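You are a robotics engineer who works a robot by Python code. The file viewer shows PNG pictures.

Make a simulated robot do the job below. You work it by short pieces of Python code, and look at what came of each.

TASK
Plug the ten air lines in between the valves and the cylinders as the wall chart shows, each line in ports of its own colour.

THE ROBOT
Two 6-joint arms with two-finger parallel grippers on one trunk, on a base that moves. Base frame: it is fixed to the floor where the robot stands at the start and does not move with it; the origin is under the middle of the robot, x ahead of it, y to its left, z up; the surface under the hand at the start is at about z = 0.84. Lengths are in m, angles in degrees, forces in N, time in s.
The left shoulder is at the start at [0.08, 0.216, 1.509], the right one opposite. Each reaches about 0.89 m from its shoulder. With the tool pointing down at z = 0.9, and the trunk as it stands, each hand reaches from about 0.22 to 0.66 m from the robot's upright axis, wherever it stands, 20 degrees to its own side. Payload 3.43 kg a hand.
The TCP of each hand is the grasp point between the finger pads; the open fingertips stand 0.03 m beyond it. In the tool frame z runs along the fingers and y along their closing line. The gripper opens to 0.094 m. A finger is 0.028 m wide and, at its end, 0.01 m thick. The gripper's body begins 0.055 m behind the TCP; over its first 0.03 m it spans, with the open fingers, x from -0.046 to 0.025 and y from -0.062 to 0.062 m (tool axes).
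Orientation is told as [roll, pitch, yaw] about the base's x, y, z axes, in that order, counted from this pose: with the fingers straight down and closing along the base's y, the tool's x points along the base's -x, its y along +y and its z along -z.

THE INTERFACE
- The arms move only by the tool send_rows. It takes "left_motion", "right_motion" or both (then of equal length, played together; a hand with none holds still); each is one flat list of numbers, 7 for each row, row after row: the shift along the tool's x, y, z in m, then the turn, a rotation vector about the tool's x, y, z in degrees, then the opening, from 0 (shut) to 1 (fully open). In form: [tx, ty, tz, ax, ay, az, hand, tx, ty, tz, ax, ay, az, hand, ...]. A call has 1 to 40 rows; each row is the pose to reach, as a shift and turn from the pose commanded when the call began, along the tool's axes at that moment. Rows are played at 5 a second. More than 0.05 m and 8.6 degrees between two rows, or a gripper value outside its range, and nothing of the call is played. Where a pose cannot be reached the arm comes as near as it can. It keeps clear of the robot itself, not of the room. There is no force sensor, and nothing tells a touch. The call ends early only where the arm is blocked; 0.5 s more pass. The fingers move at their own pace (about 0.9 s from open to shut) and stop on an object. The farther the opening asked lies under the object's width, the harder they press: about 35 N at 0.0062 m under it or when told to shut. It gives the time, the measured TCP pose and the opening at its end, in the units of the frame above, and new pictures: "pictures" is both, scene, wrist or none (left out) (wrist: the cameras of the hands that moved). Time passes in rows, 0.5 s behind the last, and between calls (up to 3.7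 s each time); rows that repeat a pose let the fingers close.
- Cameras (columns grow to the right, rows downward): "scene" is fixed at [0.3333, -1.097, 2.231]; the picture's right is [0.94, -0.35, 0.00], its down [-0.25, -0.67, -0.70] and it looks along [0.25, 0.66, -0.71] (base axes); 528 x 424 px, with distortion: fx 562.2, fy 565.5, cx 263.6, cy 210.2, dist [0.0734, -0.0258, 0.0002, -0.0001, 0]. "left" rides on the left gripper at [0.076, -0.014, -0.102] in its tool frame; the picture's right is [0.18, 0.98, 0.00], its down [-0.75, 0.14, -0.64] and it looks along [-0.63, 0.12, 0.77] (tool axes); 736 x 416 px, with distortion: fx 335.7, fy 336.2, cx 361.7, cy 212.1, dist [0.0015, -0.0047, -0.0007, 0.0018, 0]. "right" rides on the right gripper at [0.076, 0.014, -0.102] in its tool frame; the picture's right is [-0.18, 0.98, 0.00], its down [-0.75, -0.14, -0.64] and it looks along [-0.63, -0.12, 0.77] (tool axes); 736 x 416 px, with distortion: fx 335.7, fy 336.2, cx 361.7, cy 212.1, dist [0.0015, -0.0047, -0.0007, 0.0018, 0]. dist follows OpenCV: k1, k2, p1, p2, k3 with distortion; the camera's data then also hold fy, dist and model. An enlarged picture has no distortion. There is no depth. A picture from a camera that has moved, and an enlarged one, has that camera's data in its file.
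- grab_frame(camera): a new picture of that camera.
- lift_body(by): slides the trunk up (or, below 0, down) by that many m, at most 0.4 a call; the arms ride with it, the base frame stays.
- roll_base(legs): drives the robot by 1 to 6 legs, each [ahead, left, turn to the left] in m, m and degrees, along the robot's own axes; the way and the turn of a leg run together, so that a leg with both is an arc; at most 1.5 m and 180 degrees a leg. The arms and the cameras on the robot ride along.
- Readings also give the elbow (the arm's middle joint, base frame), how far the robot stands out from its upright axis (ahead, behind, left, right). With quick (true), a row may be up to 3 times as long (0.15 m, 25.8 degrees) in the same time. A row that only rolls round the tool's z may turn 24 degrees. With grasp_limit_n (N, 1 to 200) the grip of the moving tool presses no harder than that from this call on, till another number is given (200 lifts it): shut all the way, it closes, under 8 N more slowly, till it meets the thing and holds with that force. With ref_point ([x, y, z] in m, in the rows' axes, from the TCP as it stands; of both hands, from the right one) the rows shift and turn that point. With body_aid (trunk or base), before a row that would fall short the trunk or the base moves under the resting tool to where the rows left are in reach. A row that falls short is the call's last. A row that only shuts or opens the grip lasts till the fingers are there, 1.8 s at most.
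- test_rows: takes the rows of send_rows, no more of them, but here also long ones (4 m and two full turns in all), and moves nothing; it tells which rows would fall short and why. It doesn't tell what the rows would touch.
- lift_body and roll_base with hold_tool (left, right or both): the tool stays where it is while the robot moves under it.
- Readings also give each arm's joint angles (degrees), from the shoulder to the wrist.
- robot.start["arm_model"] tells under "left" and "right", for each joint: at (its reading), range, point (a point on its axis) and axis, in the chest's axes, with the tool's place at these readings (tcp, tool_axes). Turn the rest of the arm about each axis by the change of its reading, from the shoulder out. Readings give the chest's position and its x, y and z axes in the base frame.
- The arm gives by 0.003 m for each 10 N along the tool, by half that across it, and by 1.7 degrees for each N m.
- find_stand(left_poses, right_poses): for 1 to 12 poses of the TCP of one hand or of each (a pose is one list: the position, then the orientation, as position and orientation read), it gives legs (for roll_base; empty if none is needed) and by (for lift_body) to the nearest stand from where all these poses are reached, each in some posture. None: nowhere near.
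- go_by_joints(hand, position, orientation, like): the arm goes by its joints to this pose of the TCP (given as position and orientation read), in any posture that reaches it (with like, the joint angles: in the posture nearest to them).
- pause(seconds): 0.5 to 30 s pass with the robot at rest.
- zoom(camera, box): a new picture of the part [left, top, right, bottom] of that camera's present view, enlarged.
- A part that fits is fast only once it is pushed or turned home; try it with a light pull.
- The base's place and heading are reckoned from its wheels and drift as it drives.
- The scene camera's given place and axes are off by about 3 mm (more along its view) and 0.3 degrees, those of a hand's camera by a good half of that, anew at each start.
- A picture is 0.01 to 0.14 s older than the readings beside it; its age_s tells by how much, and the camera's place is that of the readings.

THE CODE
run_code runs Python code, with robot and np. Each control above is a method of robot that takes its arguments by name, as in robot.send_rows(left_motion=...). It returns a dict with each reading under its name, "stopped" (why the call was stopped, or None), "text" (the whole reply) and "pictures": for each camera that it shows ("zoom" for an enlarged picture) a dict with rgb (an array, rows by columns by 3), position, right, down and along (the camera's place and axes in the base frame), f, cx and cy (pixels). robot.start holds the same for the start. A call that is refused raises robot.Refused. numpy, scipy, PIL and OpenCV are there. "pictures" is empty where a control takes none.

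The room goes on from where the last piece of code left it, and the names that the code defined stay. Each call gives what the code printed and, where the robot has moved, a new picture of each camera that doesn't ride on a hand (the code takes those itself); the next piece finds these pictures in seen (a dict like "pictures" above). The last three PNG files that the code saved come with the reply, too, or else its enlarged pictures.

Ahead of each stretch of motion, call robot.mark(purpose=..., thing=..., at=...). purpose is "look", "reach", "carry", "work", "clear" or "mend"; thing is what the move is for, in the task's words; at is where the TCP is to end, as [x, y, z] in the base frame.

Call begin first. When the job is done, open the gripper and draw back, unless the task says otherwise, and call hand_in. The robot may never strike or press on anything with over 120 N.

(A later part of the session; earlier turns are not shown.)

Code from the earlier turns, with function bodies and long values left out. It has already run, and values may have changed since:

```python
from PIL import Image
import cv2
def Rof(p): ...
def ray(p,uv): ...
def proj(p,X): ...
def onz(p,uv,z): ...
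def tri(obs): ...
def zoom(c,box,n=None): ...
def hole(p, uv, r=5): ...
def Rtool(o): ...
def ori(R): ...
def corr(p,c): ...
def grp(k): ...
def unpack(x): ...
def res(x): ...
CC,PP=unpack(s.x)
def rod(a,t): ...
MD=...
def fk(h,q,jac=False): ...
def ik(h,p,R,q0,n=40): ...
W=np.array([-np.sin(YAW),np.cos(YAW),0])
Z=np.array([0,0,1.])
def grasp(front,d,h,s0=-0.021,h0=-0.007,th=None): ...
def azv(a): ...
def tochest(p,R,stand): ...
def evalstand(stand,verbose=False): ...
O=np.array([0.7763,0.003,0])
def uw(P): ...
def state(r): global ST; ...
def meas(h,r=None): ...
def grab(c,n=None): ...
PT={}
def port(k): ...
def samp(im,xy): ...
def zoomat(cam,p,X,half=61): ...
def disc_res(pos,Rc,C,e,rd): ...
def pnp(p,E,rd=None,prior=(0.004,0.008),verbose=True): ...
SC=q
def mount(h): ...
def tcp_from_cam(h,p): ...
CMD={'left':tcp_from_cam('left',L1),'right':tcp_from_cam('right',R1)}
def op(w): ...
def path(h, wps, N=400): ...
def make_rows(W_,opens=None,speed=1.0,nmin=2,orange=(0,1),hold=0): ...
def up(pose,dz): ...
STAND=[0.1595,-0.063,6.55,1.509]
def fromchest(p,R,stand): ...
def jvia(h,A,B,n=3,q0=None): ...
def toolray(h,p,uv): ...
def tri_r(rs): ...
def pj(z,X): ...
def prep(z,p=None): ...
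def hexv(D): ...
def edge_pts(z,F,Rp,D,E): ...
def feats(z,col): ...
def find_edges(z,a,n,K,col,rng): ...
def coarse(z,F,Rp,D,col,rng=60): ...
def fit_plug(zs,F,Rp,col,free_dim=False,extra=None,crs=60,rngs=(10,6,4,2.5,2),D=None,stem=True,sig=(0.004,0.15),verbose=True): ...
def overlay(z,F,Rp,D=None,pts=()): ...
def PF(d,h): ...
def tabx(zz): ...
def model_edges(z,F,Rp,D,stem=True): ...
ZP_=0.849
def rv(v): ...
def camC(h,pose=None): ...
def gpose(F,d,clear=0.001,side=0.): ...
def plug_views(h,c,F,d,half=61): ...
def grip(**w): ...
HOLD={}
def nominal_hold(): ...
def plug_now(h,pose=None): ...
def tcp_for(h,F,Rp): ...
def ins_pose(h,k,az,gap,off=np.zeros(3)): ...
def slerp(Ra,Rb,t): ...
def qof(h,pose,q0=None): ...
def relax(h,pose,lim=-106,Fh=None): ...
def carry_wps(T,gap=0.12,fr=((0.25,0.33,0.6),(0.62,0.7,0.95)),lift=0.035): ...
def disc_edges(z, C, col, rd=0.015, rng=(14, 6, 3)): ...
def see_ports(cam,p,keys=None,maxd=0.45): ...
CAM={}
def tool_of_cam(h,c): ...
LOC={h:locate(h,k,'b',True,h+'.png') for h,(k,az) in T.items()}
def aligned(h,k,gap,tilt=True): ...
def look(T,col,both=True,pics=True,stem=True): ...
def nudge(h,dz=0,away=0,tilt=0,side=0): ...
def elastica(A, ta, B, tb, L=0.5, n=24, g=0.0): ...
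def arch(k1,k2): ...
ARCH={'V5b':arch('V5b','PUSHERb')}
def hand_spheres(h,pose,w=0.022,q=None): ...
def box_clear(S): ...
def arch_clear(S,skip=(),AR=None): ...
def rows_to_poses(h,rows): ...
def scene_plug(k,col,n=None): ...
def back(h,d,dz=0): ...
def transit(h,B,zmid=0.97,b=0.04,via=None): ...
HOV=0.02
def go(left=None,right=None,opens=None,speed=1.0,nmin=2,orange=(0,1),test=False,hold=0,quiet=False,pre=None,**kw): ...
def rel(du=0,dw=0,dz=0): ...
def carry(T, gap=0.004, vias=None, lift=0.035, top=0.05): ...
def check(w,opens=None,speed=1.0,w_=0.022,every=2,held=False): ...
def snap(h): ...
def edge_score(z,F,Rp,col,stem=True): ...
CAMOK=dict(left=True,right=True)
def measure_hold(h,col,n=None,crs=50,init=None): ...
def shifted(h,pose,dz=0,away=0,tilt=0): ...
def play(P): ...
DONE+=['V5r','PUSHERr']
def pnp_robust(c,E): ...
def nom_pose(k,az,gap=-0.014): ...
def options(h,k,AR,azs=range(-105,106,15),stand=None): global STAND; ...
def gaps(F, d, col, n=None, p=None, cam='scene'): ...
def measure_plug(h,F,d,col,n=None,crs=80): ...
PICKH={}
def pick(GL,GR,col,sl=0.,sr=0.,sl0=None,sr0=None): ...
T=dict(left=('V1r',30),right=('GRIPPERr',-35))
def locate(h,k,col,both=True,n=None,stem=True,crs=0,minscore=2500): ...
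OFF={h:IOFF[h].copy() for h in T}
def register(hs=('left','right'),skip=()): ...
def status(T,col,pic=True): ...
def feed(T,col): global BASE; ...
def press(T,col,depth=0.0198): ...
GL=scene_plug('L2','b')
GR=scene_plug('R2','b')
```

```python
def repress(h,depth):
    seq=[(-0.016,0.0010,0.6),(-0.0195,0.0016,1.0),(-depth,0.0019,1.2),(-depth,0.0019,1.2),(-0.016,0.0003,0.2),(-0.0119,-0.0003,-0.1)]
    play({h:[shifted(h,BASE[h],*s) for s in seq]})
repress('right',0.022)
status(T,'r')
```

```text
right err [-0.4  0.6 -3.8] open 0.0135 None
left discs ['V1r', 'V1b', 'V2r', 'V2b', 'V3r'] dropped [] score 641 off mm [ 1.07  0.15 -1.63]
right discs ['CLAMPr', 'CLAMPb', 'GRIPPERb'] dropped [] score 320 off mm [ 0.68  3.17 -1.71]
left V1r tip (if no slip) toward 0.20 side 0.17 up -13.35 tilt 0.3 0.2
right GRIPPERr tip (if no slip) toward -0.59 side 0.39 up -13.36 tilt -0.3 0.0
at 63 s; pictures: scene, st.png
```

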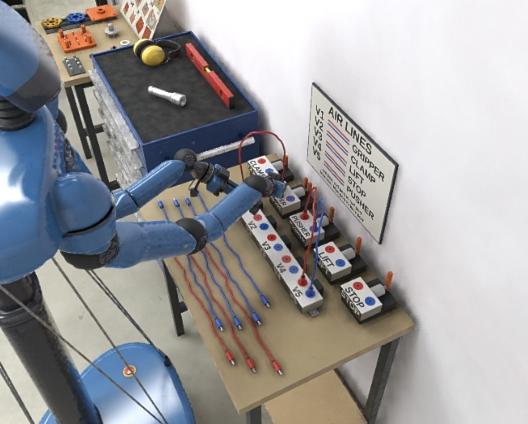

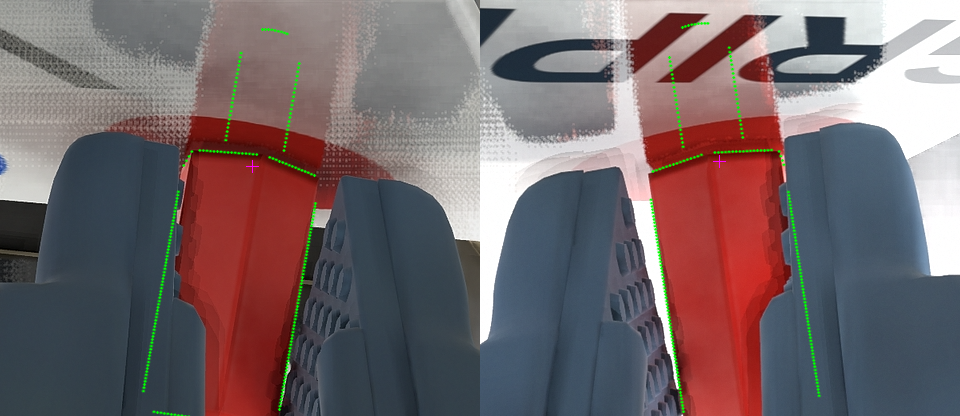

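```python
ims=[]
for h,(k,az) in T.items():
    z=prep(zoomat(h,CAM[h],port(k)),CAM[h]);im=np.asarray(z['rgb']);c=pj(z,port(k))[0].astype(int)
    ims.append(cv2.resize(im[c[1]-90:c[1]+30,c[0]-130:c[0]+130],None,fx=2.5,fy=2.5,interpolation=cv2.INTER_CUBIC))
Image.fromarray(np.hstack(ims)).save('a.png')
grab('left','b.png');grab('right','c.png');
```

```text
at 63 s; pictures: a.png, b.png, c.png
```

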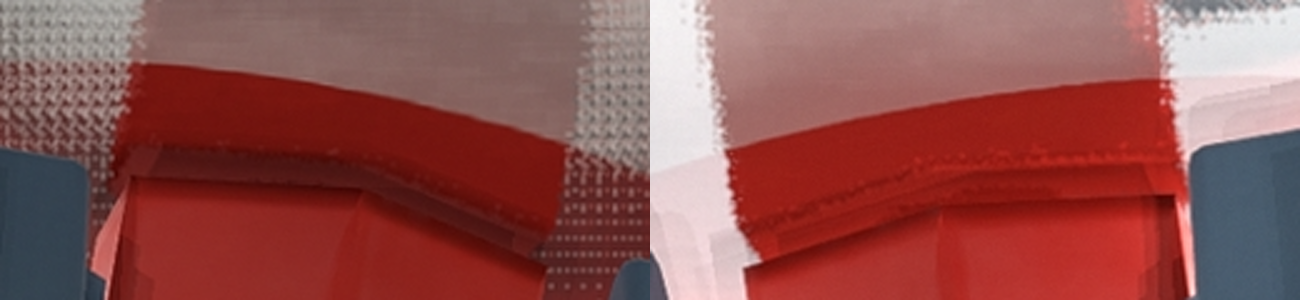

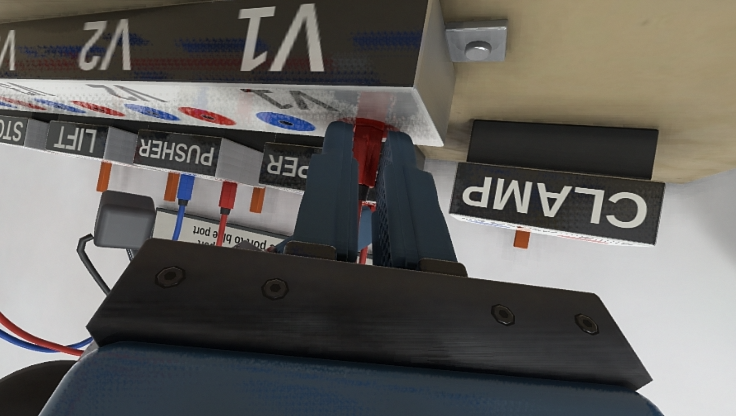

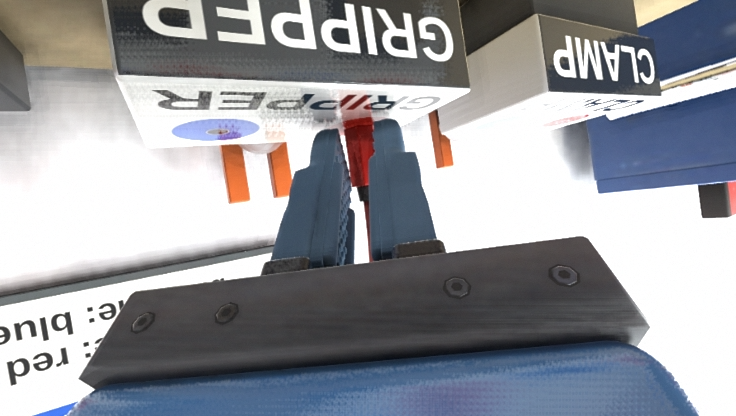

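```python
play({h:[shifted(h,BASE[h],-0.0165,0.0006,0.4)] for h in T})
status(T,'r')
def seatpic(n='a.png'):
    ims=[]
    for h,(k,az) in T.items():
        z=prep(zoomat(h,CAM[h],port(k)),CAM[h]);im=np.asarray(z['rgb']);c=pj(z,port(k))[0].astype(int)
        ims.append(cv2.resize(im[c[1]-90:c[1]+30,c[0]-130:c[0]+130],None,fx=2,fy=2,interpolation=cv2.INTER_CUBIC))
    Image.fromarray(np.hstack(ims)).save(n)
seatpic()
```

```text
left err [-0.3  0.4  2. ] open 0.0137 None
right err [-1.1 -0.2  0.8] open 0.0135 None
left discs ['V1r', 'V1b', 'V2r', 'V2b'] dropped [] score 481 off mm [ 62.93 -36.11 -15.88]
right discs ['CLAMPr', 'CLAMPb', 'GRIPPERb'] dropped [] score 320 off mm [-0.4   2.44  2.83]
left V1r tip (if no slip) toward -79.92 side 3.00 up -26.72 tilt -9.3 -2.2
right GRIPPERr tip (if no slip) toward -0.25 side 0.31 up -13.32 tilt 0.0 0.0
at 63 s; pictures: scene, st.png, a.png
```

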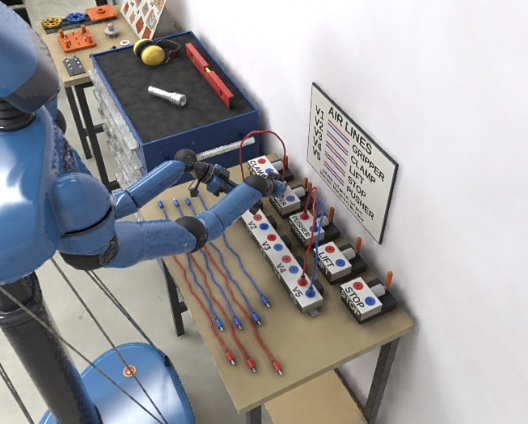

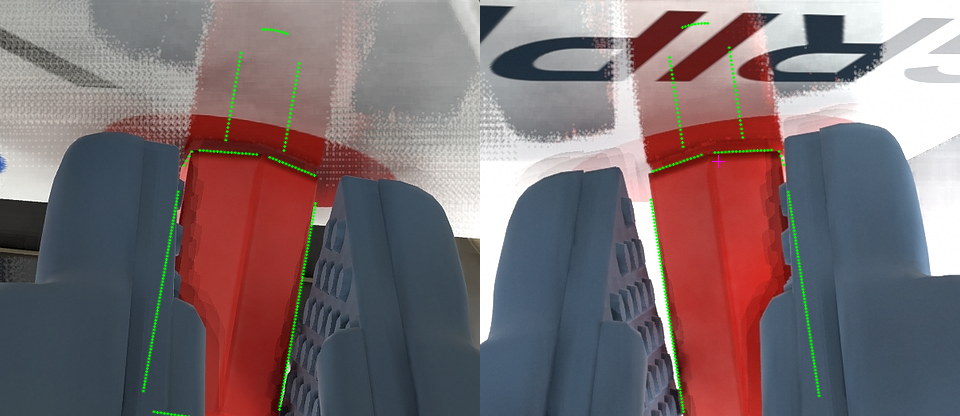

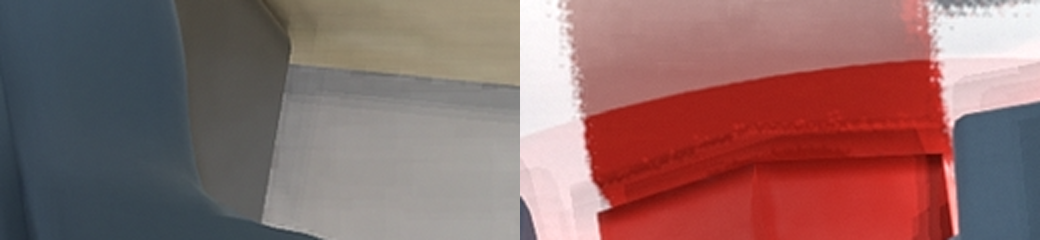

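```python
def register(hs=('left','right'),skip=()):
    for h in hs:
        c=camC(h);c['position']=c['position']+OFF[h];ks=[k for k in PT if k not in skip and k not in DONE];E=see_ports(h,c,ks)
        q,sc,good=pnp_robust(c,E)
        if np.linalg.norm(q['position']-c['position'])>0.009: q,sc,good=c,0,[]
        if sc>0:
            E=see_ports(h,q,ks);near=[k for k,e in E.items() if np.median(np.abs(disc_res(q['position'],Rof(q),port(k),e,0.015)))<4]
            if near:
                q2=pnp(q,{k:E[k] for k in near},0.015,prior=(0.002,0.003),verbose=False)
                md={k:float(np.median(np.abs(disc_res(q2['position'],Rof(q2),port(k),E[k],0.015)))) for k in near}
                if max(md.values())<0.9 and np.linalg.norm(q2['position']-q['position'])<0.003: q=q2;good=near
        CAM[h]=q;CAMOK[h]=sc>100;OFF[h]=tool_of_cam(h,CAM[h])[0]-CMD[h][0]
        print(h,'discs',good,'dropped',[k for k in E if k not in good],'score',sc,'off mm',(OFF[h]*1e3).round(2))
DONE+=['V1r','GRIPPERr'];ARCH['V1r']=arch('V1r','GRIPPERr')
POFF=dict(left=np.array([0.001,-0.0005,0.001]),right=np.array([0.0005,-0.002,0.0007]))
GL=(np.array([0.6097,0.3689,ZP_])+POFF['left'],W.copy());GR=(GR[0]+POFF['right'],-W)
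w=dict(left=transit('left',gpose(*GL,HOV)),right=transit('right',gpose(*GR,HOV),via=[rel(-0.04,0.03,0.01),rel(-0.05,0.01)]))
check(w)
```

```text
0 | l m 47 box  17 arch  15 V1r | r m 48 box  16 arch  13 V1r | hands 76
 2 | l m 41 box  39 arch  35 V1r | r m 64 box  34 arch  42 V1r | hands 91
 4 | l m 35 box  53 arch  50 V1r | r m 56 box  48 arch  75 V1r | hands 105
 6 | l m 26 box  63 arch  65 V1r | r m 43 box  68 arch  98 V1r | hands 121
 8 | l m 19 box  72 arch  80 V1r | r m 31 box  68 arch 127 V5r | hands 148
10 | l m 14 box  79 arch  96 V1r | r m 22 box  70 arch 139 V5r | hands 179
12 | l m 12 box  81 arch 103 V1r | r m 15 box  73 arch 142 V5r | hands 175
14 | l m 11 box  72 arch  97 V1r | r m 11 box  70 arch 126 V5r | hands 168
16 | l m 10 box  67 arch  85 V1r | r m  8 box  64 arch 102 V5r | hands 162
18 | l m 11 box  61 arch  77 V1r | r m  5 box  58 arch  92 V5r | hands 154
20 | l m 12 box  47 arch  75 V1r | r m  3 box  46 arch  87 V5r | hands 142
22 | l m 15 box  24 arch  74 V1r | r m  2 box  24 arch  79 V5r | hands 139
at 63 s; pictures: none, as the robot has not moved
```

```python
robot.mark(purpose='reach',thing='blue air line for V1 to GRIPPER',at=[float(x) for x in gpose(*GL)[0]])
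r=go(**w,pre=dict(left=0.021,right=0.021),speed=0.9)
print(GL[0],GR[0])
GL=measure_plug('left',*GL,'b','left.png');GR=measure_plug('right',*GR,'b','right.png')
zoom('scene',[170,100,380,340],'c.png');
```

```text
left n 27 err [-1.5 -0.9 -1.7] [-0.   0.2 -0. ] open 0.0203 trunk 0.135
right n 27 err [-1.   1.5  0.1] [-0.2 -0.2 -0.1] open 0.0205 trunk 0.135
[0.6107 0.3684 0.85  ] [ 0.6768 -0.188   0.8497]
fit n [177, 134] of [251, 284] rms 0.21 
left plug [0.6113 0.3667 0.8503] d [-0.1153  0.9933  0.011 ] h [-0.0025 -0.0113  0.9999]
fit n [177, 178] of [251, 286] rms 0.22 
right plug [ 0.6771 -0.1901  0.8503] d [ 0.1383 -0.9903  0.011 ] h [0.0139 0.013  0.9998]
at 70 s; pictures: scene, left.png, right.png, c.png
```

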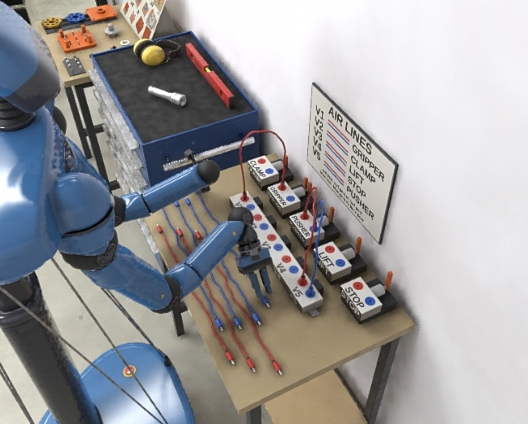

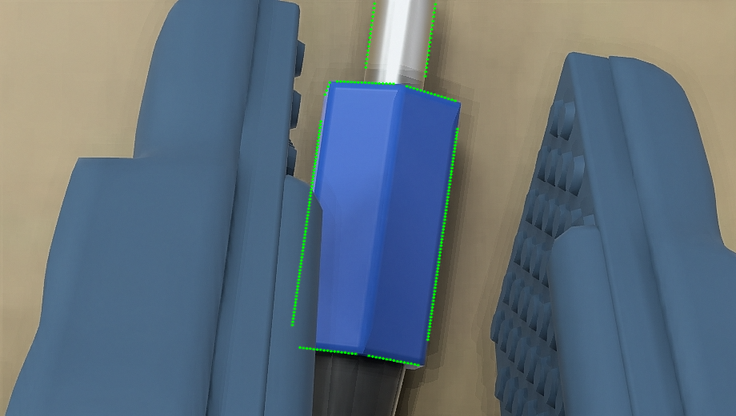

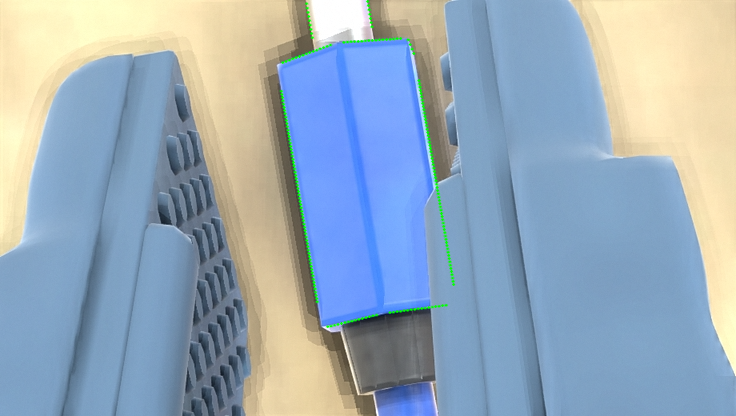

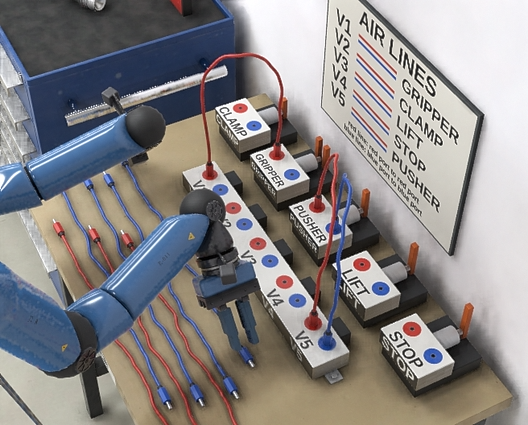

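```python
pick(GL,GR,'b',0,0)
T=dict(left=('V1b',18),right=('GRIPPERb',-30))
vias=dict(left=[((-0.125,0.31,0.925),0.3),((-0.10,0.23,0.955),0.65),((-0.03,0.185,0.95),0.95)],right=[((-0.115,-0.11,0.935),0.3),((-0.055,0.01,0.975),0.65),((0.07,0.095,0.985),0.95)])
w=carry(T,vias=vias)
check(w,held=True,speed=0.9)
```

```text
left open 0.0136 err [-1.3 -1.6 -1.6] None
fit n [144, 124] of [276, 315] rms 0.19 
left held: offset s,h,side mm [1.32 0.31 0.11] theta 50.61 yaw -0.14 roll -0.04
right open 0.0135 err [ 0.5  1.5 -0.5] None
fit n [149, 136] of [279, 316] rms 0.23 
right held: offset s,h,side mm [-0.03  0.98 -0.13] theta 50.76 yaw 0.08 roll -0.53
 0 | l m 15 box  17 arch  71 V1r | r m  4 box  17 arch  87 V5r | hands 137 | span 489 hose 118 V1r
 2 | l m 11 box  43 arch  69 V1r | r m  4 box  44 arch  98 V5r | hands 132 | span 472 hose 117 V1r
 4 | l m 10 box  58 arch  76 V1r | r m  5 box  62 arch 107 V5r | hands 132 | span 440 hose 114 V1r
 6 | l m 10 box  68 arch  90 V1r | r m  7 box  76 arch 114 V5r | hands 134 | span 395 hose 109 V1r
 8 | l m 11 box  77 arch 102 V1r | r m  8 box  84 arch 123 V5r | hands 132 | span 346 hose 108 V1r
10 | l m 12 box  88 arch 109 V1r | r m  9 box  86 arch 131 V5r | hands 123 | span 290 hose 105 V1r
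12 | l m 15 box  91 arch  97 V1r | r m 13 box  85 arch 130 V5r | hands 114 | span 231 hose 100 V1r
14 | l m 21 box  85 arch  86 V1r | r m 20 box  86 arch 127 V5r | hands 105 | span 184 hose 93 V1r
16 | l m 22 box  74 arch  71 V1r | r m 29 box  88 arch 113 V5r | hands 81 | span 154 hose 79 V1r
18 | l m 25 box  63 arch  52 V1r | r m 39 box  86 arch  91 V5r | hands 71 | span 139 hose 62 V1r
20 | l m 29 box  59 arch  35 V1r | r m 48 box  67 arch  65 V5r | hands 71 | span 134 hose 48 V1r
22 | l m 35 box  47 arch  23 V1r | r m 59 box  51 arch  35 V5r | hands 69 | span 136 hose 39 V1r
24 | l m 41 box  20 arch  17 V1r | r m 59 box  21 arch  22 V5r | hands 66 | span 138 hose 39 V1r
25 | l m 44 box   3 arch  17 V1r | r m 56 box   4 arch  23 V5r | hands 66 | span 138 hose 39 V1r
at 72 s; pictures: scene, left.png, right.png
```

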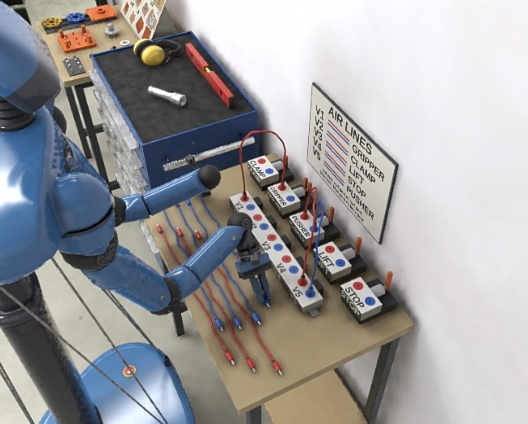

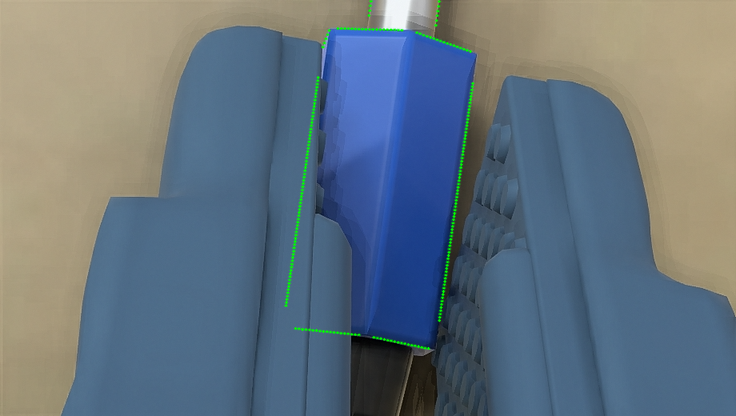

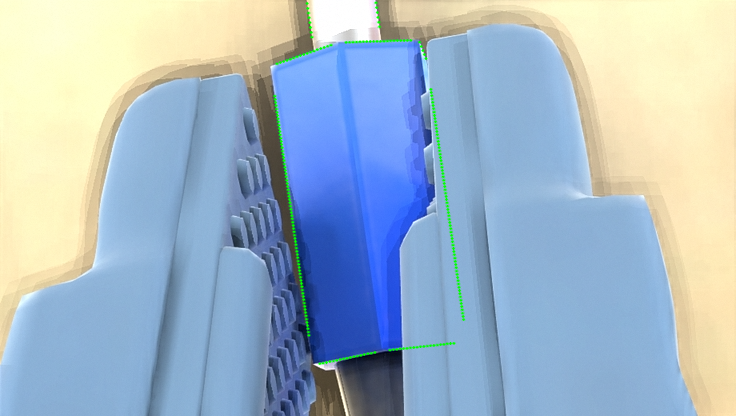

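```python
T=dict(left=('V1b',18),right=('GRIPPERb',-26))
IOFF=dict(left=np.array([.0006,.0002,-.0003]),right=np.array([-.0002,.003,-.0002]))
w=carry(T,vias=vias)
robot.mark(purpose='carry',thing='blue air line from V1 to GRIPPER',at=[float(x) for x in w['left'][-1][0]])
r=go(**w,speed=0.9)
OFF={h:IOFF[h].copy() for h in T}
look(T,'b')
zoom('scene',[170,90,380,300],'c.png');
```

```text
left n 26 err [-0.5  0.4 -0.1] [-0.1  0.   0. ] open 0.0136 trunk 0.135
right n 26 err [ 0.4  0.1 -0.6] [-0.1  0.1  0.1] open 0.0135 trunk 0.135
left discs ['V1b', 'V2r', 'V2b', 'V3r', 'V3b'] dropped [] score 695 off mm [0.37 0.24 1.22]
right discs ['CLAMPr', 'CLAMPb', 'GRIPPERb'] dropped [] score 387 off mm [0.37 1.64 0.19]
left V1b tip-port mm: toward hand 0.55 (own cam 1.25, earlier grip 0.53) side 0.03 up 5.36 tilt toward hand 0.4 side -0.1
   hold s,h,side [1.31 0.32 0.26] theta 50.6
   side view: depth shift 3.0 mm, tilt 4, score 100
right GRIPPERb tip-port mm: toward hand 0.16 (own cam 0.24, earlier grip 0.16) side 1.95 up 4.52 tilt toward hand -0.1 side 0.8
   hold s,h,side [-0.13  0.98 -0.38] theta 50.8
at 78 s; pictures: scene, left.png, right.png, c.png
```

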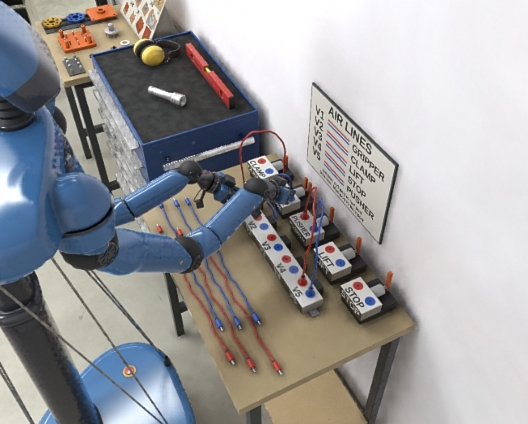

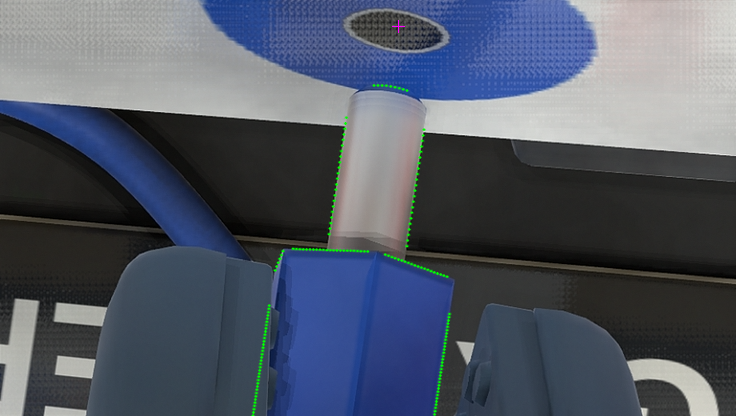

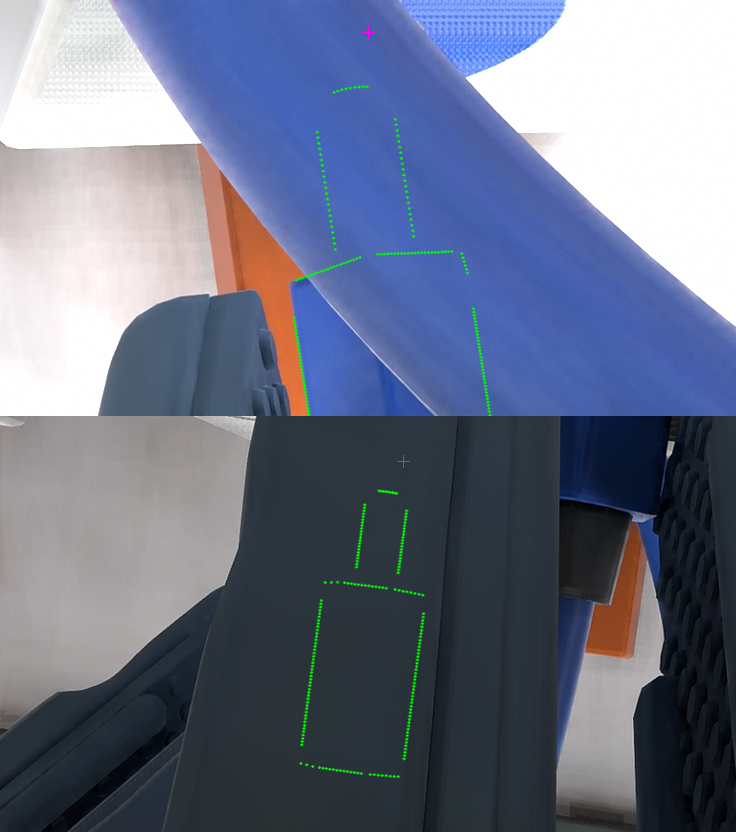

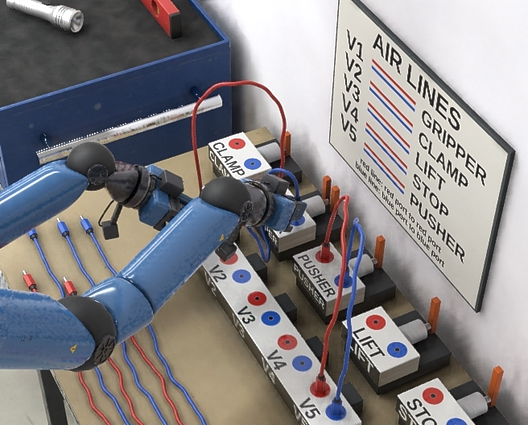

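```python
grab('left','a.png');grab('right','b.png');zoom('scene',[222,150,310,235],'c.png');
```

```text
at 78 s; pictures: a.png, b.png, c.png
```

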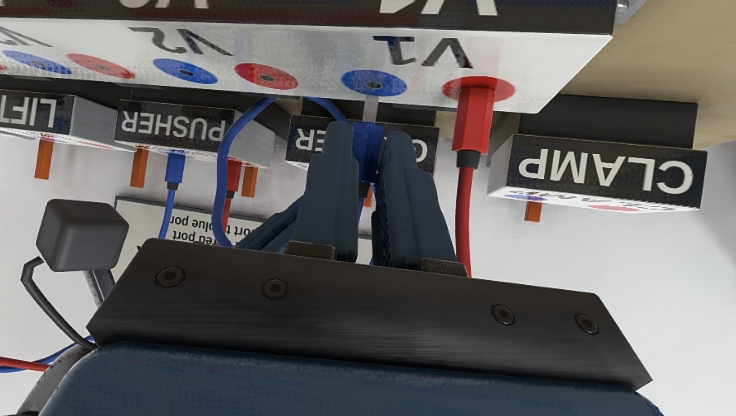

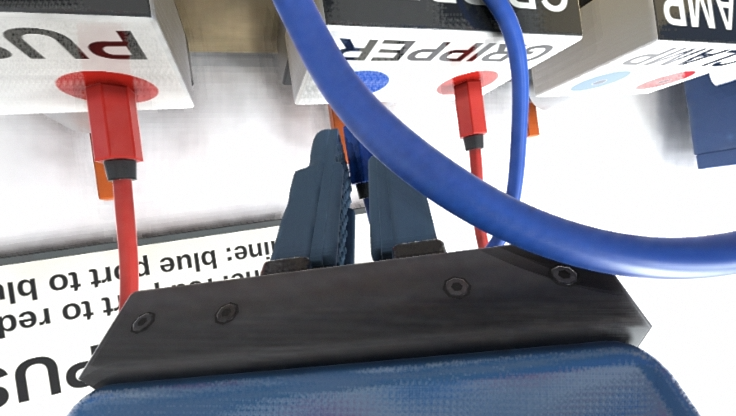

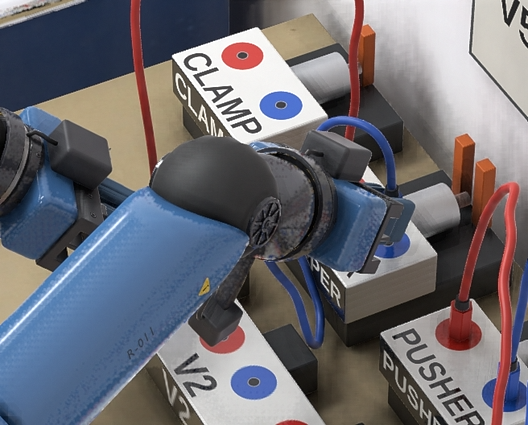

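```python
HOLD['right']=PICKH['right']
c=CAM['right'];E=see_ports('right',c,['CLAMPr','CLAMPb','GRIPPERr','GRIPPERb','PUSHERr']);print({k:len(e) for k,e in E.items()})
q=pnp(c,E,0.015,prior=(0.002,0.003));CAM['right']=q
h='right';pose=tool_of_cam(h,q);F,Rp=plug_now(h,pose);e=F+0.014*Rp[:,0]-port('GRIPPERb');a=Rp[:,1]*[1,1,0];a/=np.linalg.norm(a);s=np.cross(Z,a)
print(e@a*1e3,e@s*1e3,e[2]*1e3,np.degrees(Rp[:,0]@a),np.degrees(Rp[:,0]@s),(pose[0]-CMD[h][0])*1e3)
LOC[h]=(F,Rp,pose)
zs=plug_views(h,q,F,Rp[:,0]);Image.fromarray(overlay(zs[0],F,Rp)).save('a.png')
z=prep(zoomat(h,q,port('GRIPPERb')),q);im=np.ascontiguousarray(z['rgb']).copy();an=np.linspace(0,2*np.pi,80)
for p in pj(z,port('GRIPPERb')+0.015*np.c_[np.cos(an),np.sin(an),0*an]): cv2.circle(im,(int(round(p[0])),int(round(p[1]))),1,(0,255,0),-1)
Image.fromarray(im).save('b.png')
```

```text
{'CLAMPr': 160, 'CLAMPb': 160, 'GRIPPERr': 135, 'GRIPPERb': 67, 'PUSHERr': 129}
dpos [0.0003 0.0001 0.0002] drot(base) [0.0035 0.1234 0.0245] rd 0.015
{'CLAMPr': 0.23, 'CLAMPb': 0.38, 'GRIPPERr': 0.22, 'GRIPPERb': 0.19, 'PUSHERr': 0.47}
0.01474348814358496 1.459174245561579 4.3303071807488935 0.036899838455978495 0.030051643875008797 [0.6045 1.7638 0.1468]
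at 78 s; pictures: a.png, b.png
```

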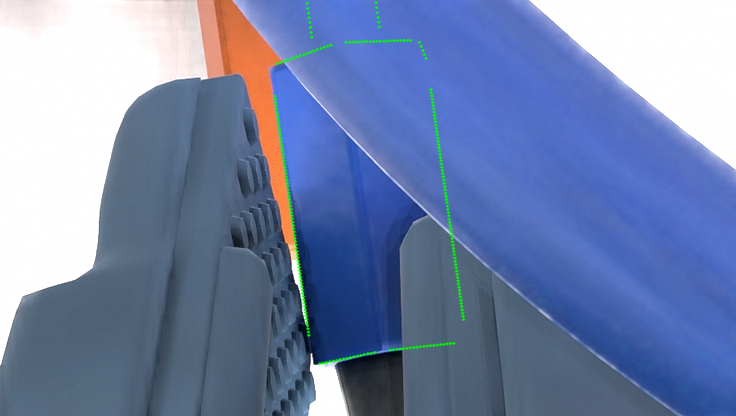

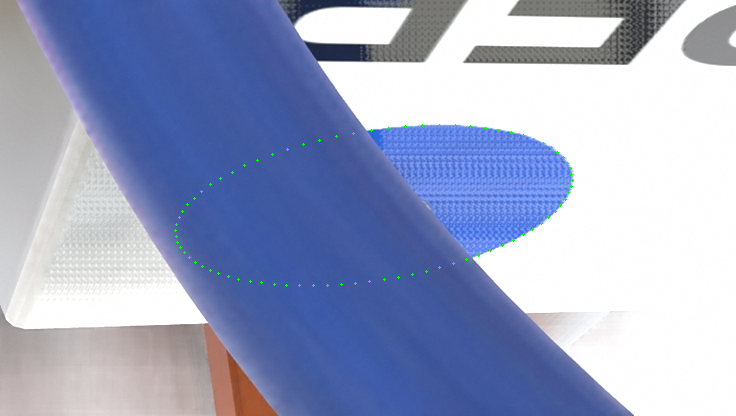

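```python
F,Rp,pose=LOC['right'];LOC['right']=(F+0.00025*s,Rp,pose);HOLD['right']=(pose[1].T@(LOC['right'][0]-pose[0]),HOLD['right'][1])
F,Rp,pose=LOC['left'];LOC['left']=(F+0.00025*Rp[:,1],Rp,pose)
DONE_=list(DONE);DONE=[]
feed(T,'b')
```

```text
left n 5 err [-2.  -0.8  2.2] [-0.  -0.3 -0. ] open 0.0136 trunk 0.135
right n 5 err [-1.8  0.   1.1] [-0.3 -0.1 -0.2] open 0.0135 trunk 0.135
left discs ['V1r', 'V1b', 'V2r', 'V2b', 'V3r', 'V3b'] dropped [] score 766 off mm [-0.12  0.16  2.9 ]
right discs ['CLAMPr', 'CLAMPb', 'GRIPPERr', 'GRIPPERb', 'PUSHERr'] dropped [] score 656 off mm [-0.22  2.22  1.75]
left V1b tip (if no slip) toward 0.01 side -0.01 up -3.70 tilt -0.2 -0.2
right GRIPPERb tip (if no slip) toward 0.30 side -0.51 up -3.81 tilt -0.2 0.3
at 79 s; pictures: scene, st.png
```

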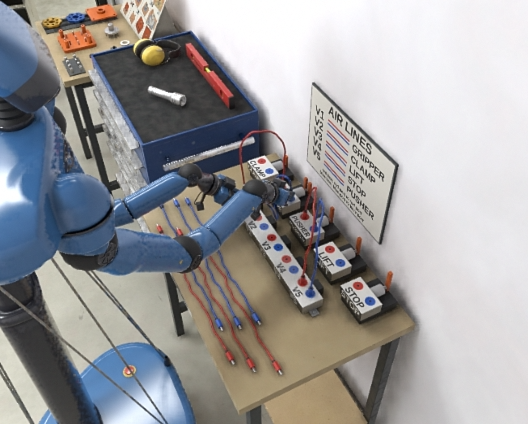

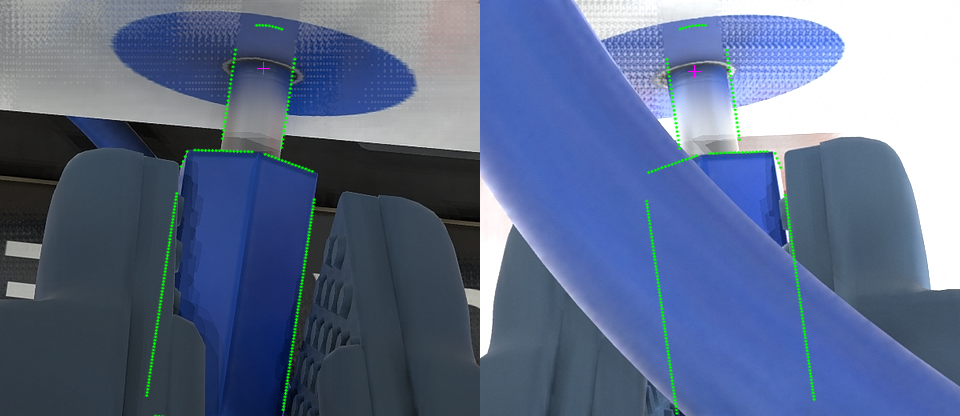

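```python
def press(T,col,depth=0.0215):
    seq=[(-0.010,0.0003,0.2),(-0.0145,0.0009,0.5),(-0.0185,0.0015,0.9),(-depth,0.0018,1.1),(-depth,0.0018,1.1),(-0.0155,0.0003,0.2),(-0.0114,-0.0003,-0.1)]
    play({h:[shifted(h,BASE[h],*s) for s in seq] for h in T})
    status(T,col)
press(T,'b')
grab('right','b.png');zoom('scene',[222,150,310,235],'c.png');
```

```text
left err [ 0.7 -1.5 -1.1] open 0.0136 None
right err [ 0.8  1.7 -0.3] open 0.0136 None
left discs ['V1r', 'V1b', 'V2r', 'V2b', 'V3r', 'V3b'] dropped [] score 693 off mm [ 0.78 -0.31 -1.23]
right discs ['CLAMPr', 'CLAMPb', 'GRIPPERr', 'GRIPPERb', 'PUSHERr'] dropped [] score 615 off mm [1.14 2.99 1.24]
left V1b tip (if no slip) toward -0.30 side 0.17 up -13.95 tilt 0.1 -0.2
right GRIPPERb tip (if no slip) toward -1.12 side -0.68 up -10.14 tilt -0.5 0.1
at 81 s; pictures: scene, st.png, b.png, c.png
```

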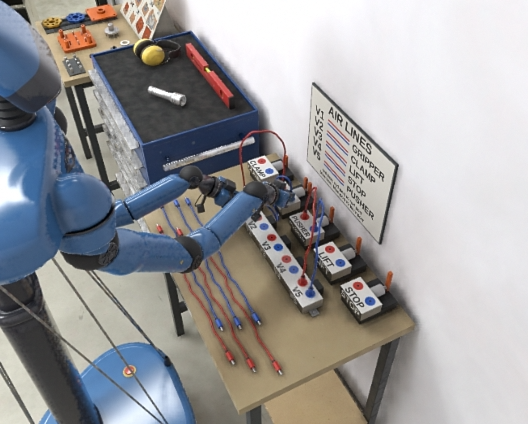

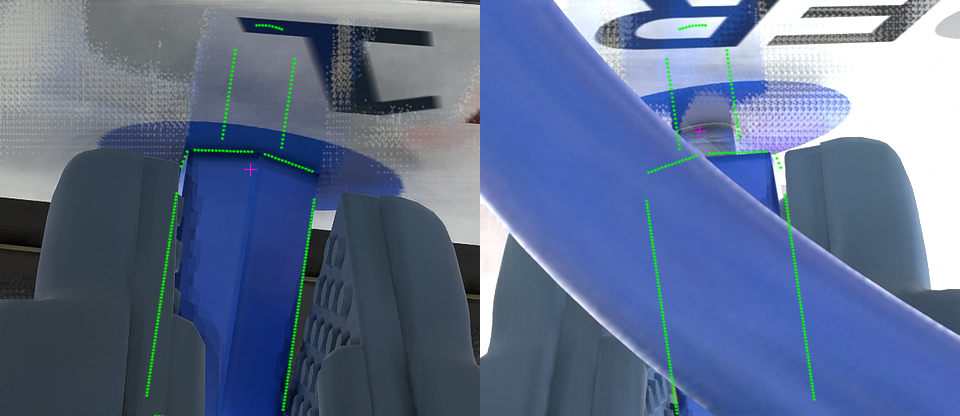

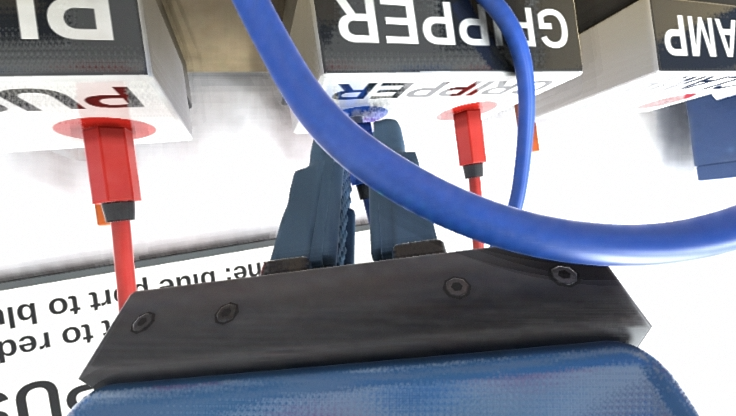

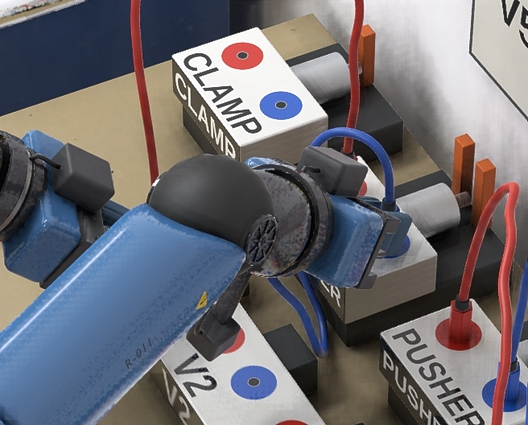

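```python
h='right'
play({h:[shifted(h,BASE[h],*s) for s in [(-0.016,0.0005,0.6),(-0.020,0.001,1.1),(-0.0228,0.0012,1.4)]]})
T1={h:T[h]};status(T1,'b');print(ST['right_orientation'],ori(CMD[h][1]))
```

```text
right err [-0.7  0.6  7.2] open 0.0135 None
right discs [] dropped [] score 0 off mm [1.14 2.99 1.24]
right GRIPPERb tip (if no slip) toward -2.00 side -0.73 up -21.69 tilt 1.4 -0.0
[-0.3, -50.6, 31.9] [ -0.0931 -49.4007  31.9777]
at 82 s; pictures: scene, st.png
```

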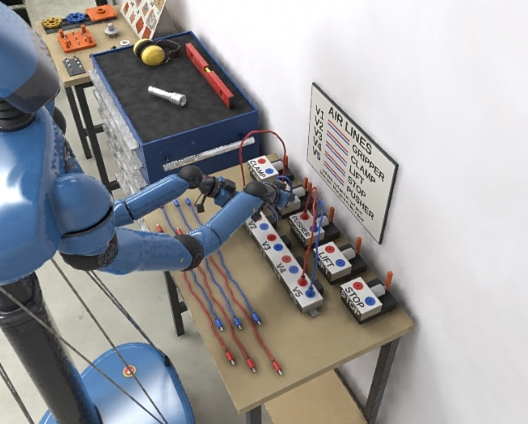

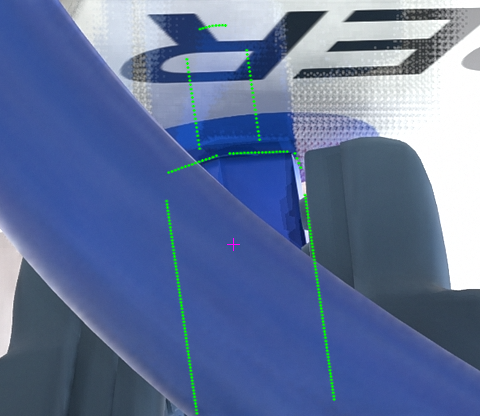

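```python
play({h:[shifted(h,BASE[h],*s) for s in [(-0.016,0.0003,0.3),(-0.0112,-0.0003,-0.1)]]})
OFF['right']=np.array([0.0008,0.0025,-0.002])
status(T,'b')
GL=scene_plug('L4','b');GR=scene_plug('R4','b')
Image.fromarray(np.hstack([gaps(GL[0],W,'b'),gaps(GR[0],-W,'b')])).save('a.png')
```

```text
right err [ 0.1  0.1 -2.6] open 0.0135 None
left discs ['V1r', 'V1b', 'V2r', 'V2b', 'V3r', 'V3b'] dropped [] score 705 off mm [ 0.33 -0.06 -0.87]
right discs ['CLAMPb', 'GRIPPERr', 'PUSHERr'] dropped [] score 409 off mm [ 0.79  2.52 -2.08]
left V1b tip (if no slip) toward 0.54 side 0.18 up -13.78 tilt 0.6 0.0
right GRIPPERb tip (if no slip) toward -0.24 side -0.40 up -13.45 tilt -0.0 0.1
fit n [41] of [73] rms 0.42 
L4 [0.5695 0.3224 0.849 ] [-0.1697  0.3405  0.849 ] 0.05667257300819537
fit n [64] of [87] rms 0.17 
R4 [ 0.6314 -0.2362  0.849 ] [-0.1708 -0.2215  0.849 ] 0.0017800366017593824
  s -0.016 hose centres (mm along u): []
  s -0.023 hose centres (mm along u): []
  s -0.03 hose centres (mm along u): []
  s -0.016 hose centres (mm along u): [-18.4]
  s -0.023 hose centres (mm along u): [-18.6]
  s -0.03 hose centres (mm along u): [-19.7]
at 83 s; pictures: scene, st.png, a.png
```

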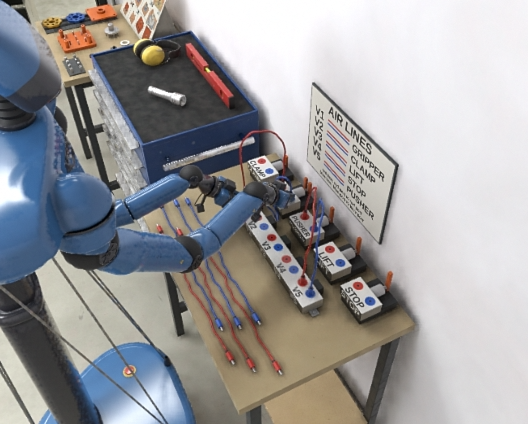

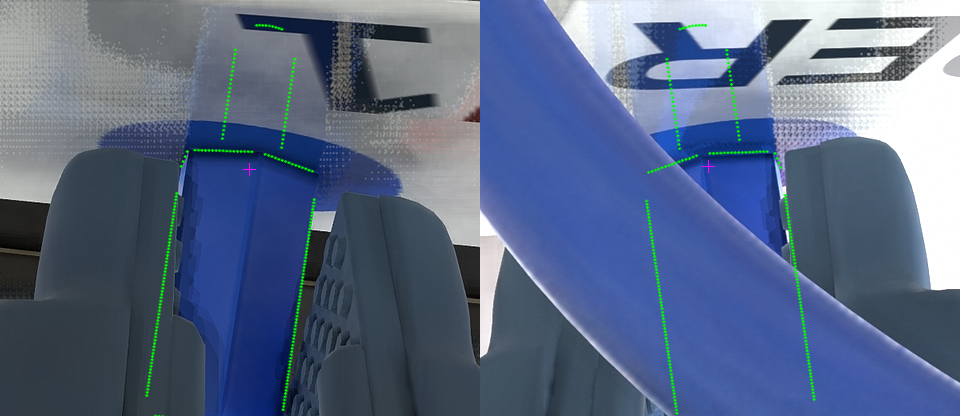

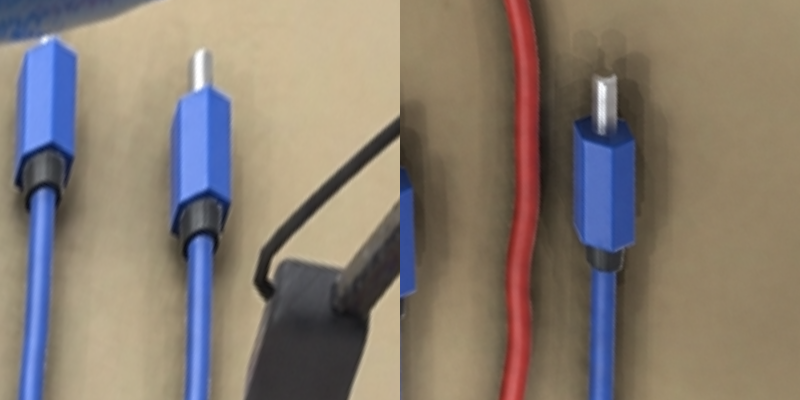

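```python
DONE_+=['V1b','GRIPPERb'];ARCH['V1b']=arch('V1b','GRIPPERb')
PP['L5']=O+rel(-0.2,0.19,ZP_)
def marg(h,pose,z):
    st=list(STAND);st[3]=z;q,e,m,P=ik(h,*tochest(*pose,st),MD[h]['at']);return int(m) if e<1e-3 else -99
zs_=(1.27,1.30,1.33,1.374,1.40,1.43,1.46,1.49)
print(zs_)
for i in range(4,10):
    for h,k,d in (('left','L%d'%i,W),('right','R%d'%i,-W)):
        F=PP[k]-0.0138*d;print(k,uw(F).round(3),[marg(h,gpose(F,d,0.02),z) for z in zs_])
for h,k,az in [('left','CLAMPb',45),('left','CLAMPb',55),('left','CLAMPr',35),('left','CLAMPr',45),('right','V2b',-20),('right','LIFTr',-80),('right','LIFTr',-72),('right','LIFTb',-70),('right','LIFTb',-62),('left','V3r',15),('right','STOPr',-40),('right','STOPr',-50),('right','STOPb',-35),('right','STOPb',-45),('left','V4b',15)]:
    print(h,k,az,[marg(h,nom_pose(k,az),z) for z in zs_])
AR=dict(ARCH)
options('left','CLAMPb',AR,range(15,91,10),[0.1595,-0.063,6.55,1.33]);options('right','V2b',AR,range(-45,31,15));options('right','V2r',AR,range(-45,31,15))
```

```text
(1.27, 1.3, 1.33, 1.374, 1.4, 1.43, 1.46, 1.49)
L4 [-0.171  0.34   0.849] [-2, 0, 4, 10, 14, 18, 22, 26]
R4 [-0.17  -0.22   0.849] [-12, -8, -4, 0, 4, 8, 13, 17]
L5 [-0.2    0.176  0.849] [-17, -13, -10, -4, 0, 3, 8, 12]
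R5 [-0.189 -0.383  0.849] [1, 5, 9, 15, 18, 22, 27, 31]
L6 [-0.208  0.352  0.849] [-2, 1, 5, 10, 14, 18, 22, 26]
R6 [-0.226 -0.208  0.849] [-16, -13, -9, -3, 0, 4, 8, 13]
L7 [-0.249  0.216  0.849] [-18, -14, -10, -4, 0, 3, 7, 12]
R7 [-0.249 -0.344  0.849] [-3, 0, 4, 10, 13, 18, 22, 26]
L8 [-0.259  0.371  0.849] [-1, 2, 6, 13, 16, 20, 24, 28]
R8 [-0.275 -0.189  0.849] [-21, -18, -14, -8, -4, 0, 4, 9]
L9 [-0.302  0.262  0.849] [-16, -12, -8, -2, 1, 5, 9, 14]
R9 [-0.29  -0.298  0.849] [-10, -6, -2, 3, 7, 11, 15, 19]
left CLAMPb 45 [31, 35, 38, 44, 42, 31, -99, -99]
left CLAMPb 55 [27, 31, 34, 32, 14, -99, -99, -99]
left CLAMPr 35 [35, 38, 42, 48, 45, 35, 10, -99]
left CLAMPr 45 [30, 34, 37, 37, 26, -99, -99, -99]
right V2b -20 [45, 49, 53, 60, 64, 70, 67, 59]
right LIFTr -80 [25, 22, -99, -99, -99, -99, -99, -99]
right LIFTr -72 [26, 30, 34, -99, -99, -99, -99, -99]
right LIFTb -70 [24, 28, 32, -99, -99, -99, -99, -99]
right LIFTb -62 [27, 30, 34, 35, 23, -99, -99, -99]
left V3r 15 [37, 41, 45, 52, 56, 62, 68, 69]
right STOPr -40 [33, 37, 40, 46, 48, 39, 23, -99]
right STOPr -50 [29, 32, 36, 41, 32, -99, -99, -99]
right STOPb -35 [34, 38, 42, 47, 44, 33, -99, -99]
right STOPb -45 [30, 34, 37, 35, 23, -99, -99, -99]
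left V4b 15 [47, 51, 56, 63, 67, 64, 57, 47]
left CLAMPb  15:[ok a14 b58] 25:[ok a30 b55] 35:[ok a46 b54] 45:[ok a62 b54] 55:[ok a79 b54] 65:[ok a84 b54] 75:[X a87 b47] 85:[X a89 b40]
right V2b  -45:[ok a83 b53] -30:[ok a79 b53] -15:[ok a76 b53] 0:[ok a71 b53] 15:[ok a50 b53] 30:[ok a26 b53]
right V2r  -45:[ok a38 b53] -30:[ok a34 b53] -15:[ok a31 b53] 0:[ok a28 b53] 15:[ok a21 b53] 30:[ok a13 b53]
at 83 s; pictures: none, as the robot has not moved
```

```python
def away(h,dh,dz):
    p,R=CMD[h];a=-R[:,2]*[1,1,0];a/=np.linalg.norm(a);return p+dh*a+dz*Z,R
w=dict(left=[away('left',0.025,0.02),away('left',0.09,0.04)],right=[away('right',0.03,0.022),away('right',0.19,0.05)])
check(w,every=1)
robot.mark(purpose='clear',thing='blue air line from V1 to GRIPPER',at=[float(x) for x in w['right'][-1][0]])
r=go(**w,pre=dict(left=0.021,right=0.021),speed=0.6)
grab('right','b.png');zoom('scene',[190,110,340,260],'c.png');
```

```text
0 | l m 42 box  20 arch  15 V1b | r m 62 box  20 arch  16 V1b | hands 68
 1 | l m 38 box  30 arch  26 V1r | r m 64 box  34 arch  37 V1b | hands 74
 2 | l m 34 box  37 arch  38 V1r | r m 60 box  51 arch  58 V1b | hands 82
 3 | l m 31 box  47 arch  52 V1r | r m 54 box  72 arch  76 V1b | hands 87
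 4 | l m 29 box  56 arch  64 V1r | r m 46 box  84 arch  90 V1b | hands 91
 5 | l m 27 box  63 arch  72 V1r | r m 40 box  86 arch 109 V1b | hands 96
 6 | l m 27 box  65 arch  76 V1r | r m 36 box  87 arch 126 V1b | hands 101
left n 12 err [-0.6 -1.9  0.6] [-0.2  0.2  0.3] open 0.0207 trunk 0.135
right n 12 err [-2.4  1.3  1.1] [ 0.3  0.  -0.2] open 0.0206 trunk 0.135
at 86 s; pictures: scene, b.png, c.png
```

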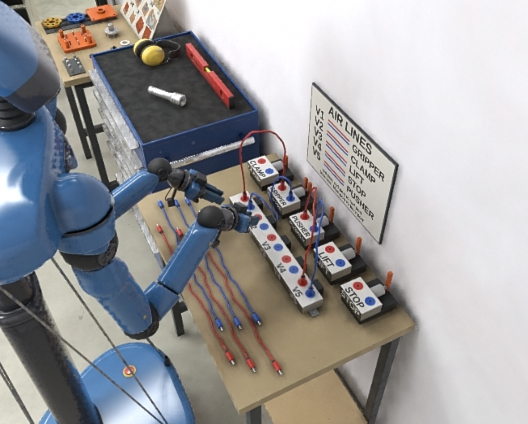

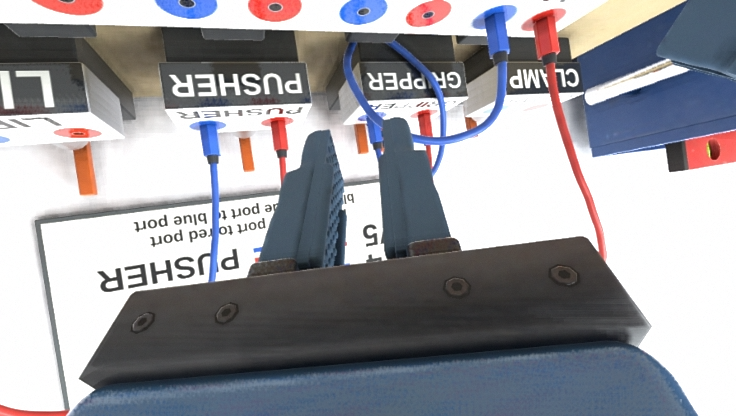

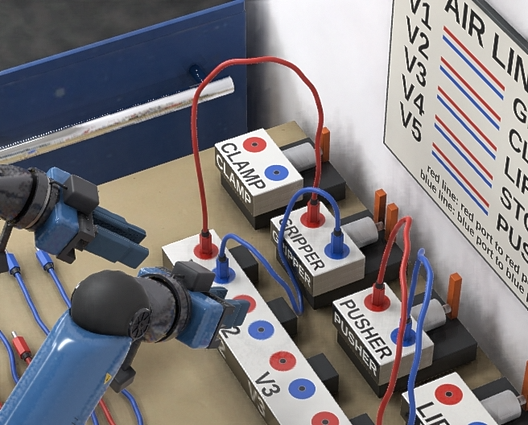

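```python
zc=prep(zoom('scene',[190,110,340,260]),SC);cr=camC('right');cr['position']=cr['position']+[0,0.002,0]
def dense(P,n=200):
    P=np.array(P,float);l=np.r_[0,np.cumsum(np.linalg.norm(np.diff(P,axis=0),axis=1))];t=np.linspace(0,l[-1],n);return np.stack([np.interp(t,l,P[:,i]) for i in range(P.shape[1])],1)
A1=[(221,250),(222,241),(229,236),(240,240),(250,247),(263,257),(275,268),(286,280),(295,295),(301,310)]
B1=dense([(497,65),(498,85),(495,105),(480,128),(450,140),(420,138),(380,118),(355,90),(347,62),(358,43)])
pts=[];last=0
for a in A1:
    e=[(tri([(zc,a),(cr,b)]),i) for i,b in enumerate(B1) if i>=last];(X,d),i=min(e,key=lambda t:t[0][1][0]+2e-5*(t[1]-last));last=i;pts.append(X);print(uw(X).round(3),round(d[0]*1e3,1),i)
zoom('left',[0,0,736,416],'a.png');
```

```text
[-0.011  0.155  0.942] 0.5 30
[-0.002  0.167  0.94 ] 3.2 30
[0.011 0.177 0.935] 1.7 30
[0.01  0.15  0.954] 0.2 58
[0.014 0.131 0.958] 0.1 78
[0.022 0.114 0.953] 0.0 99
[0.031 0.102 0.941] 0.0 118
[0.039 0.091 0.929] 0.1 137
[0.046 0.081 0.91 ] 0.2 158
[0.058 0.087 0.873] 0.0 192
at 86 s; pictures: a.png
```

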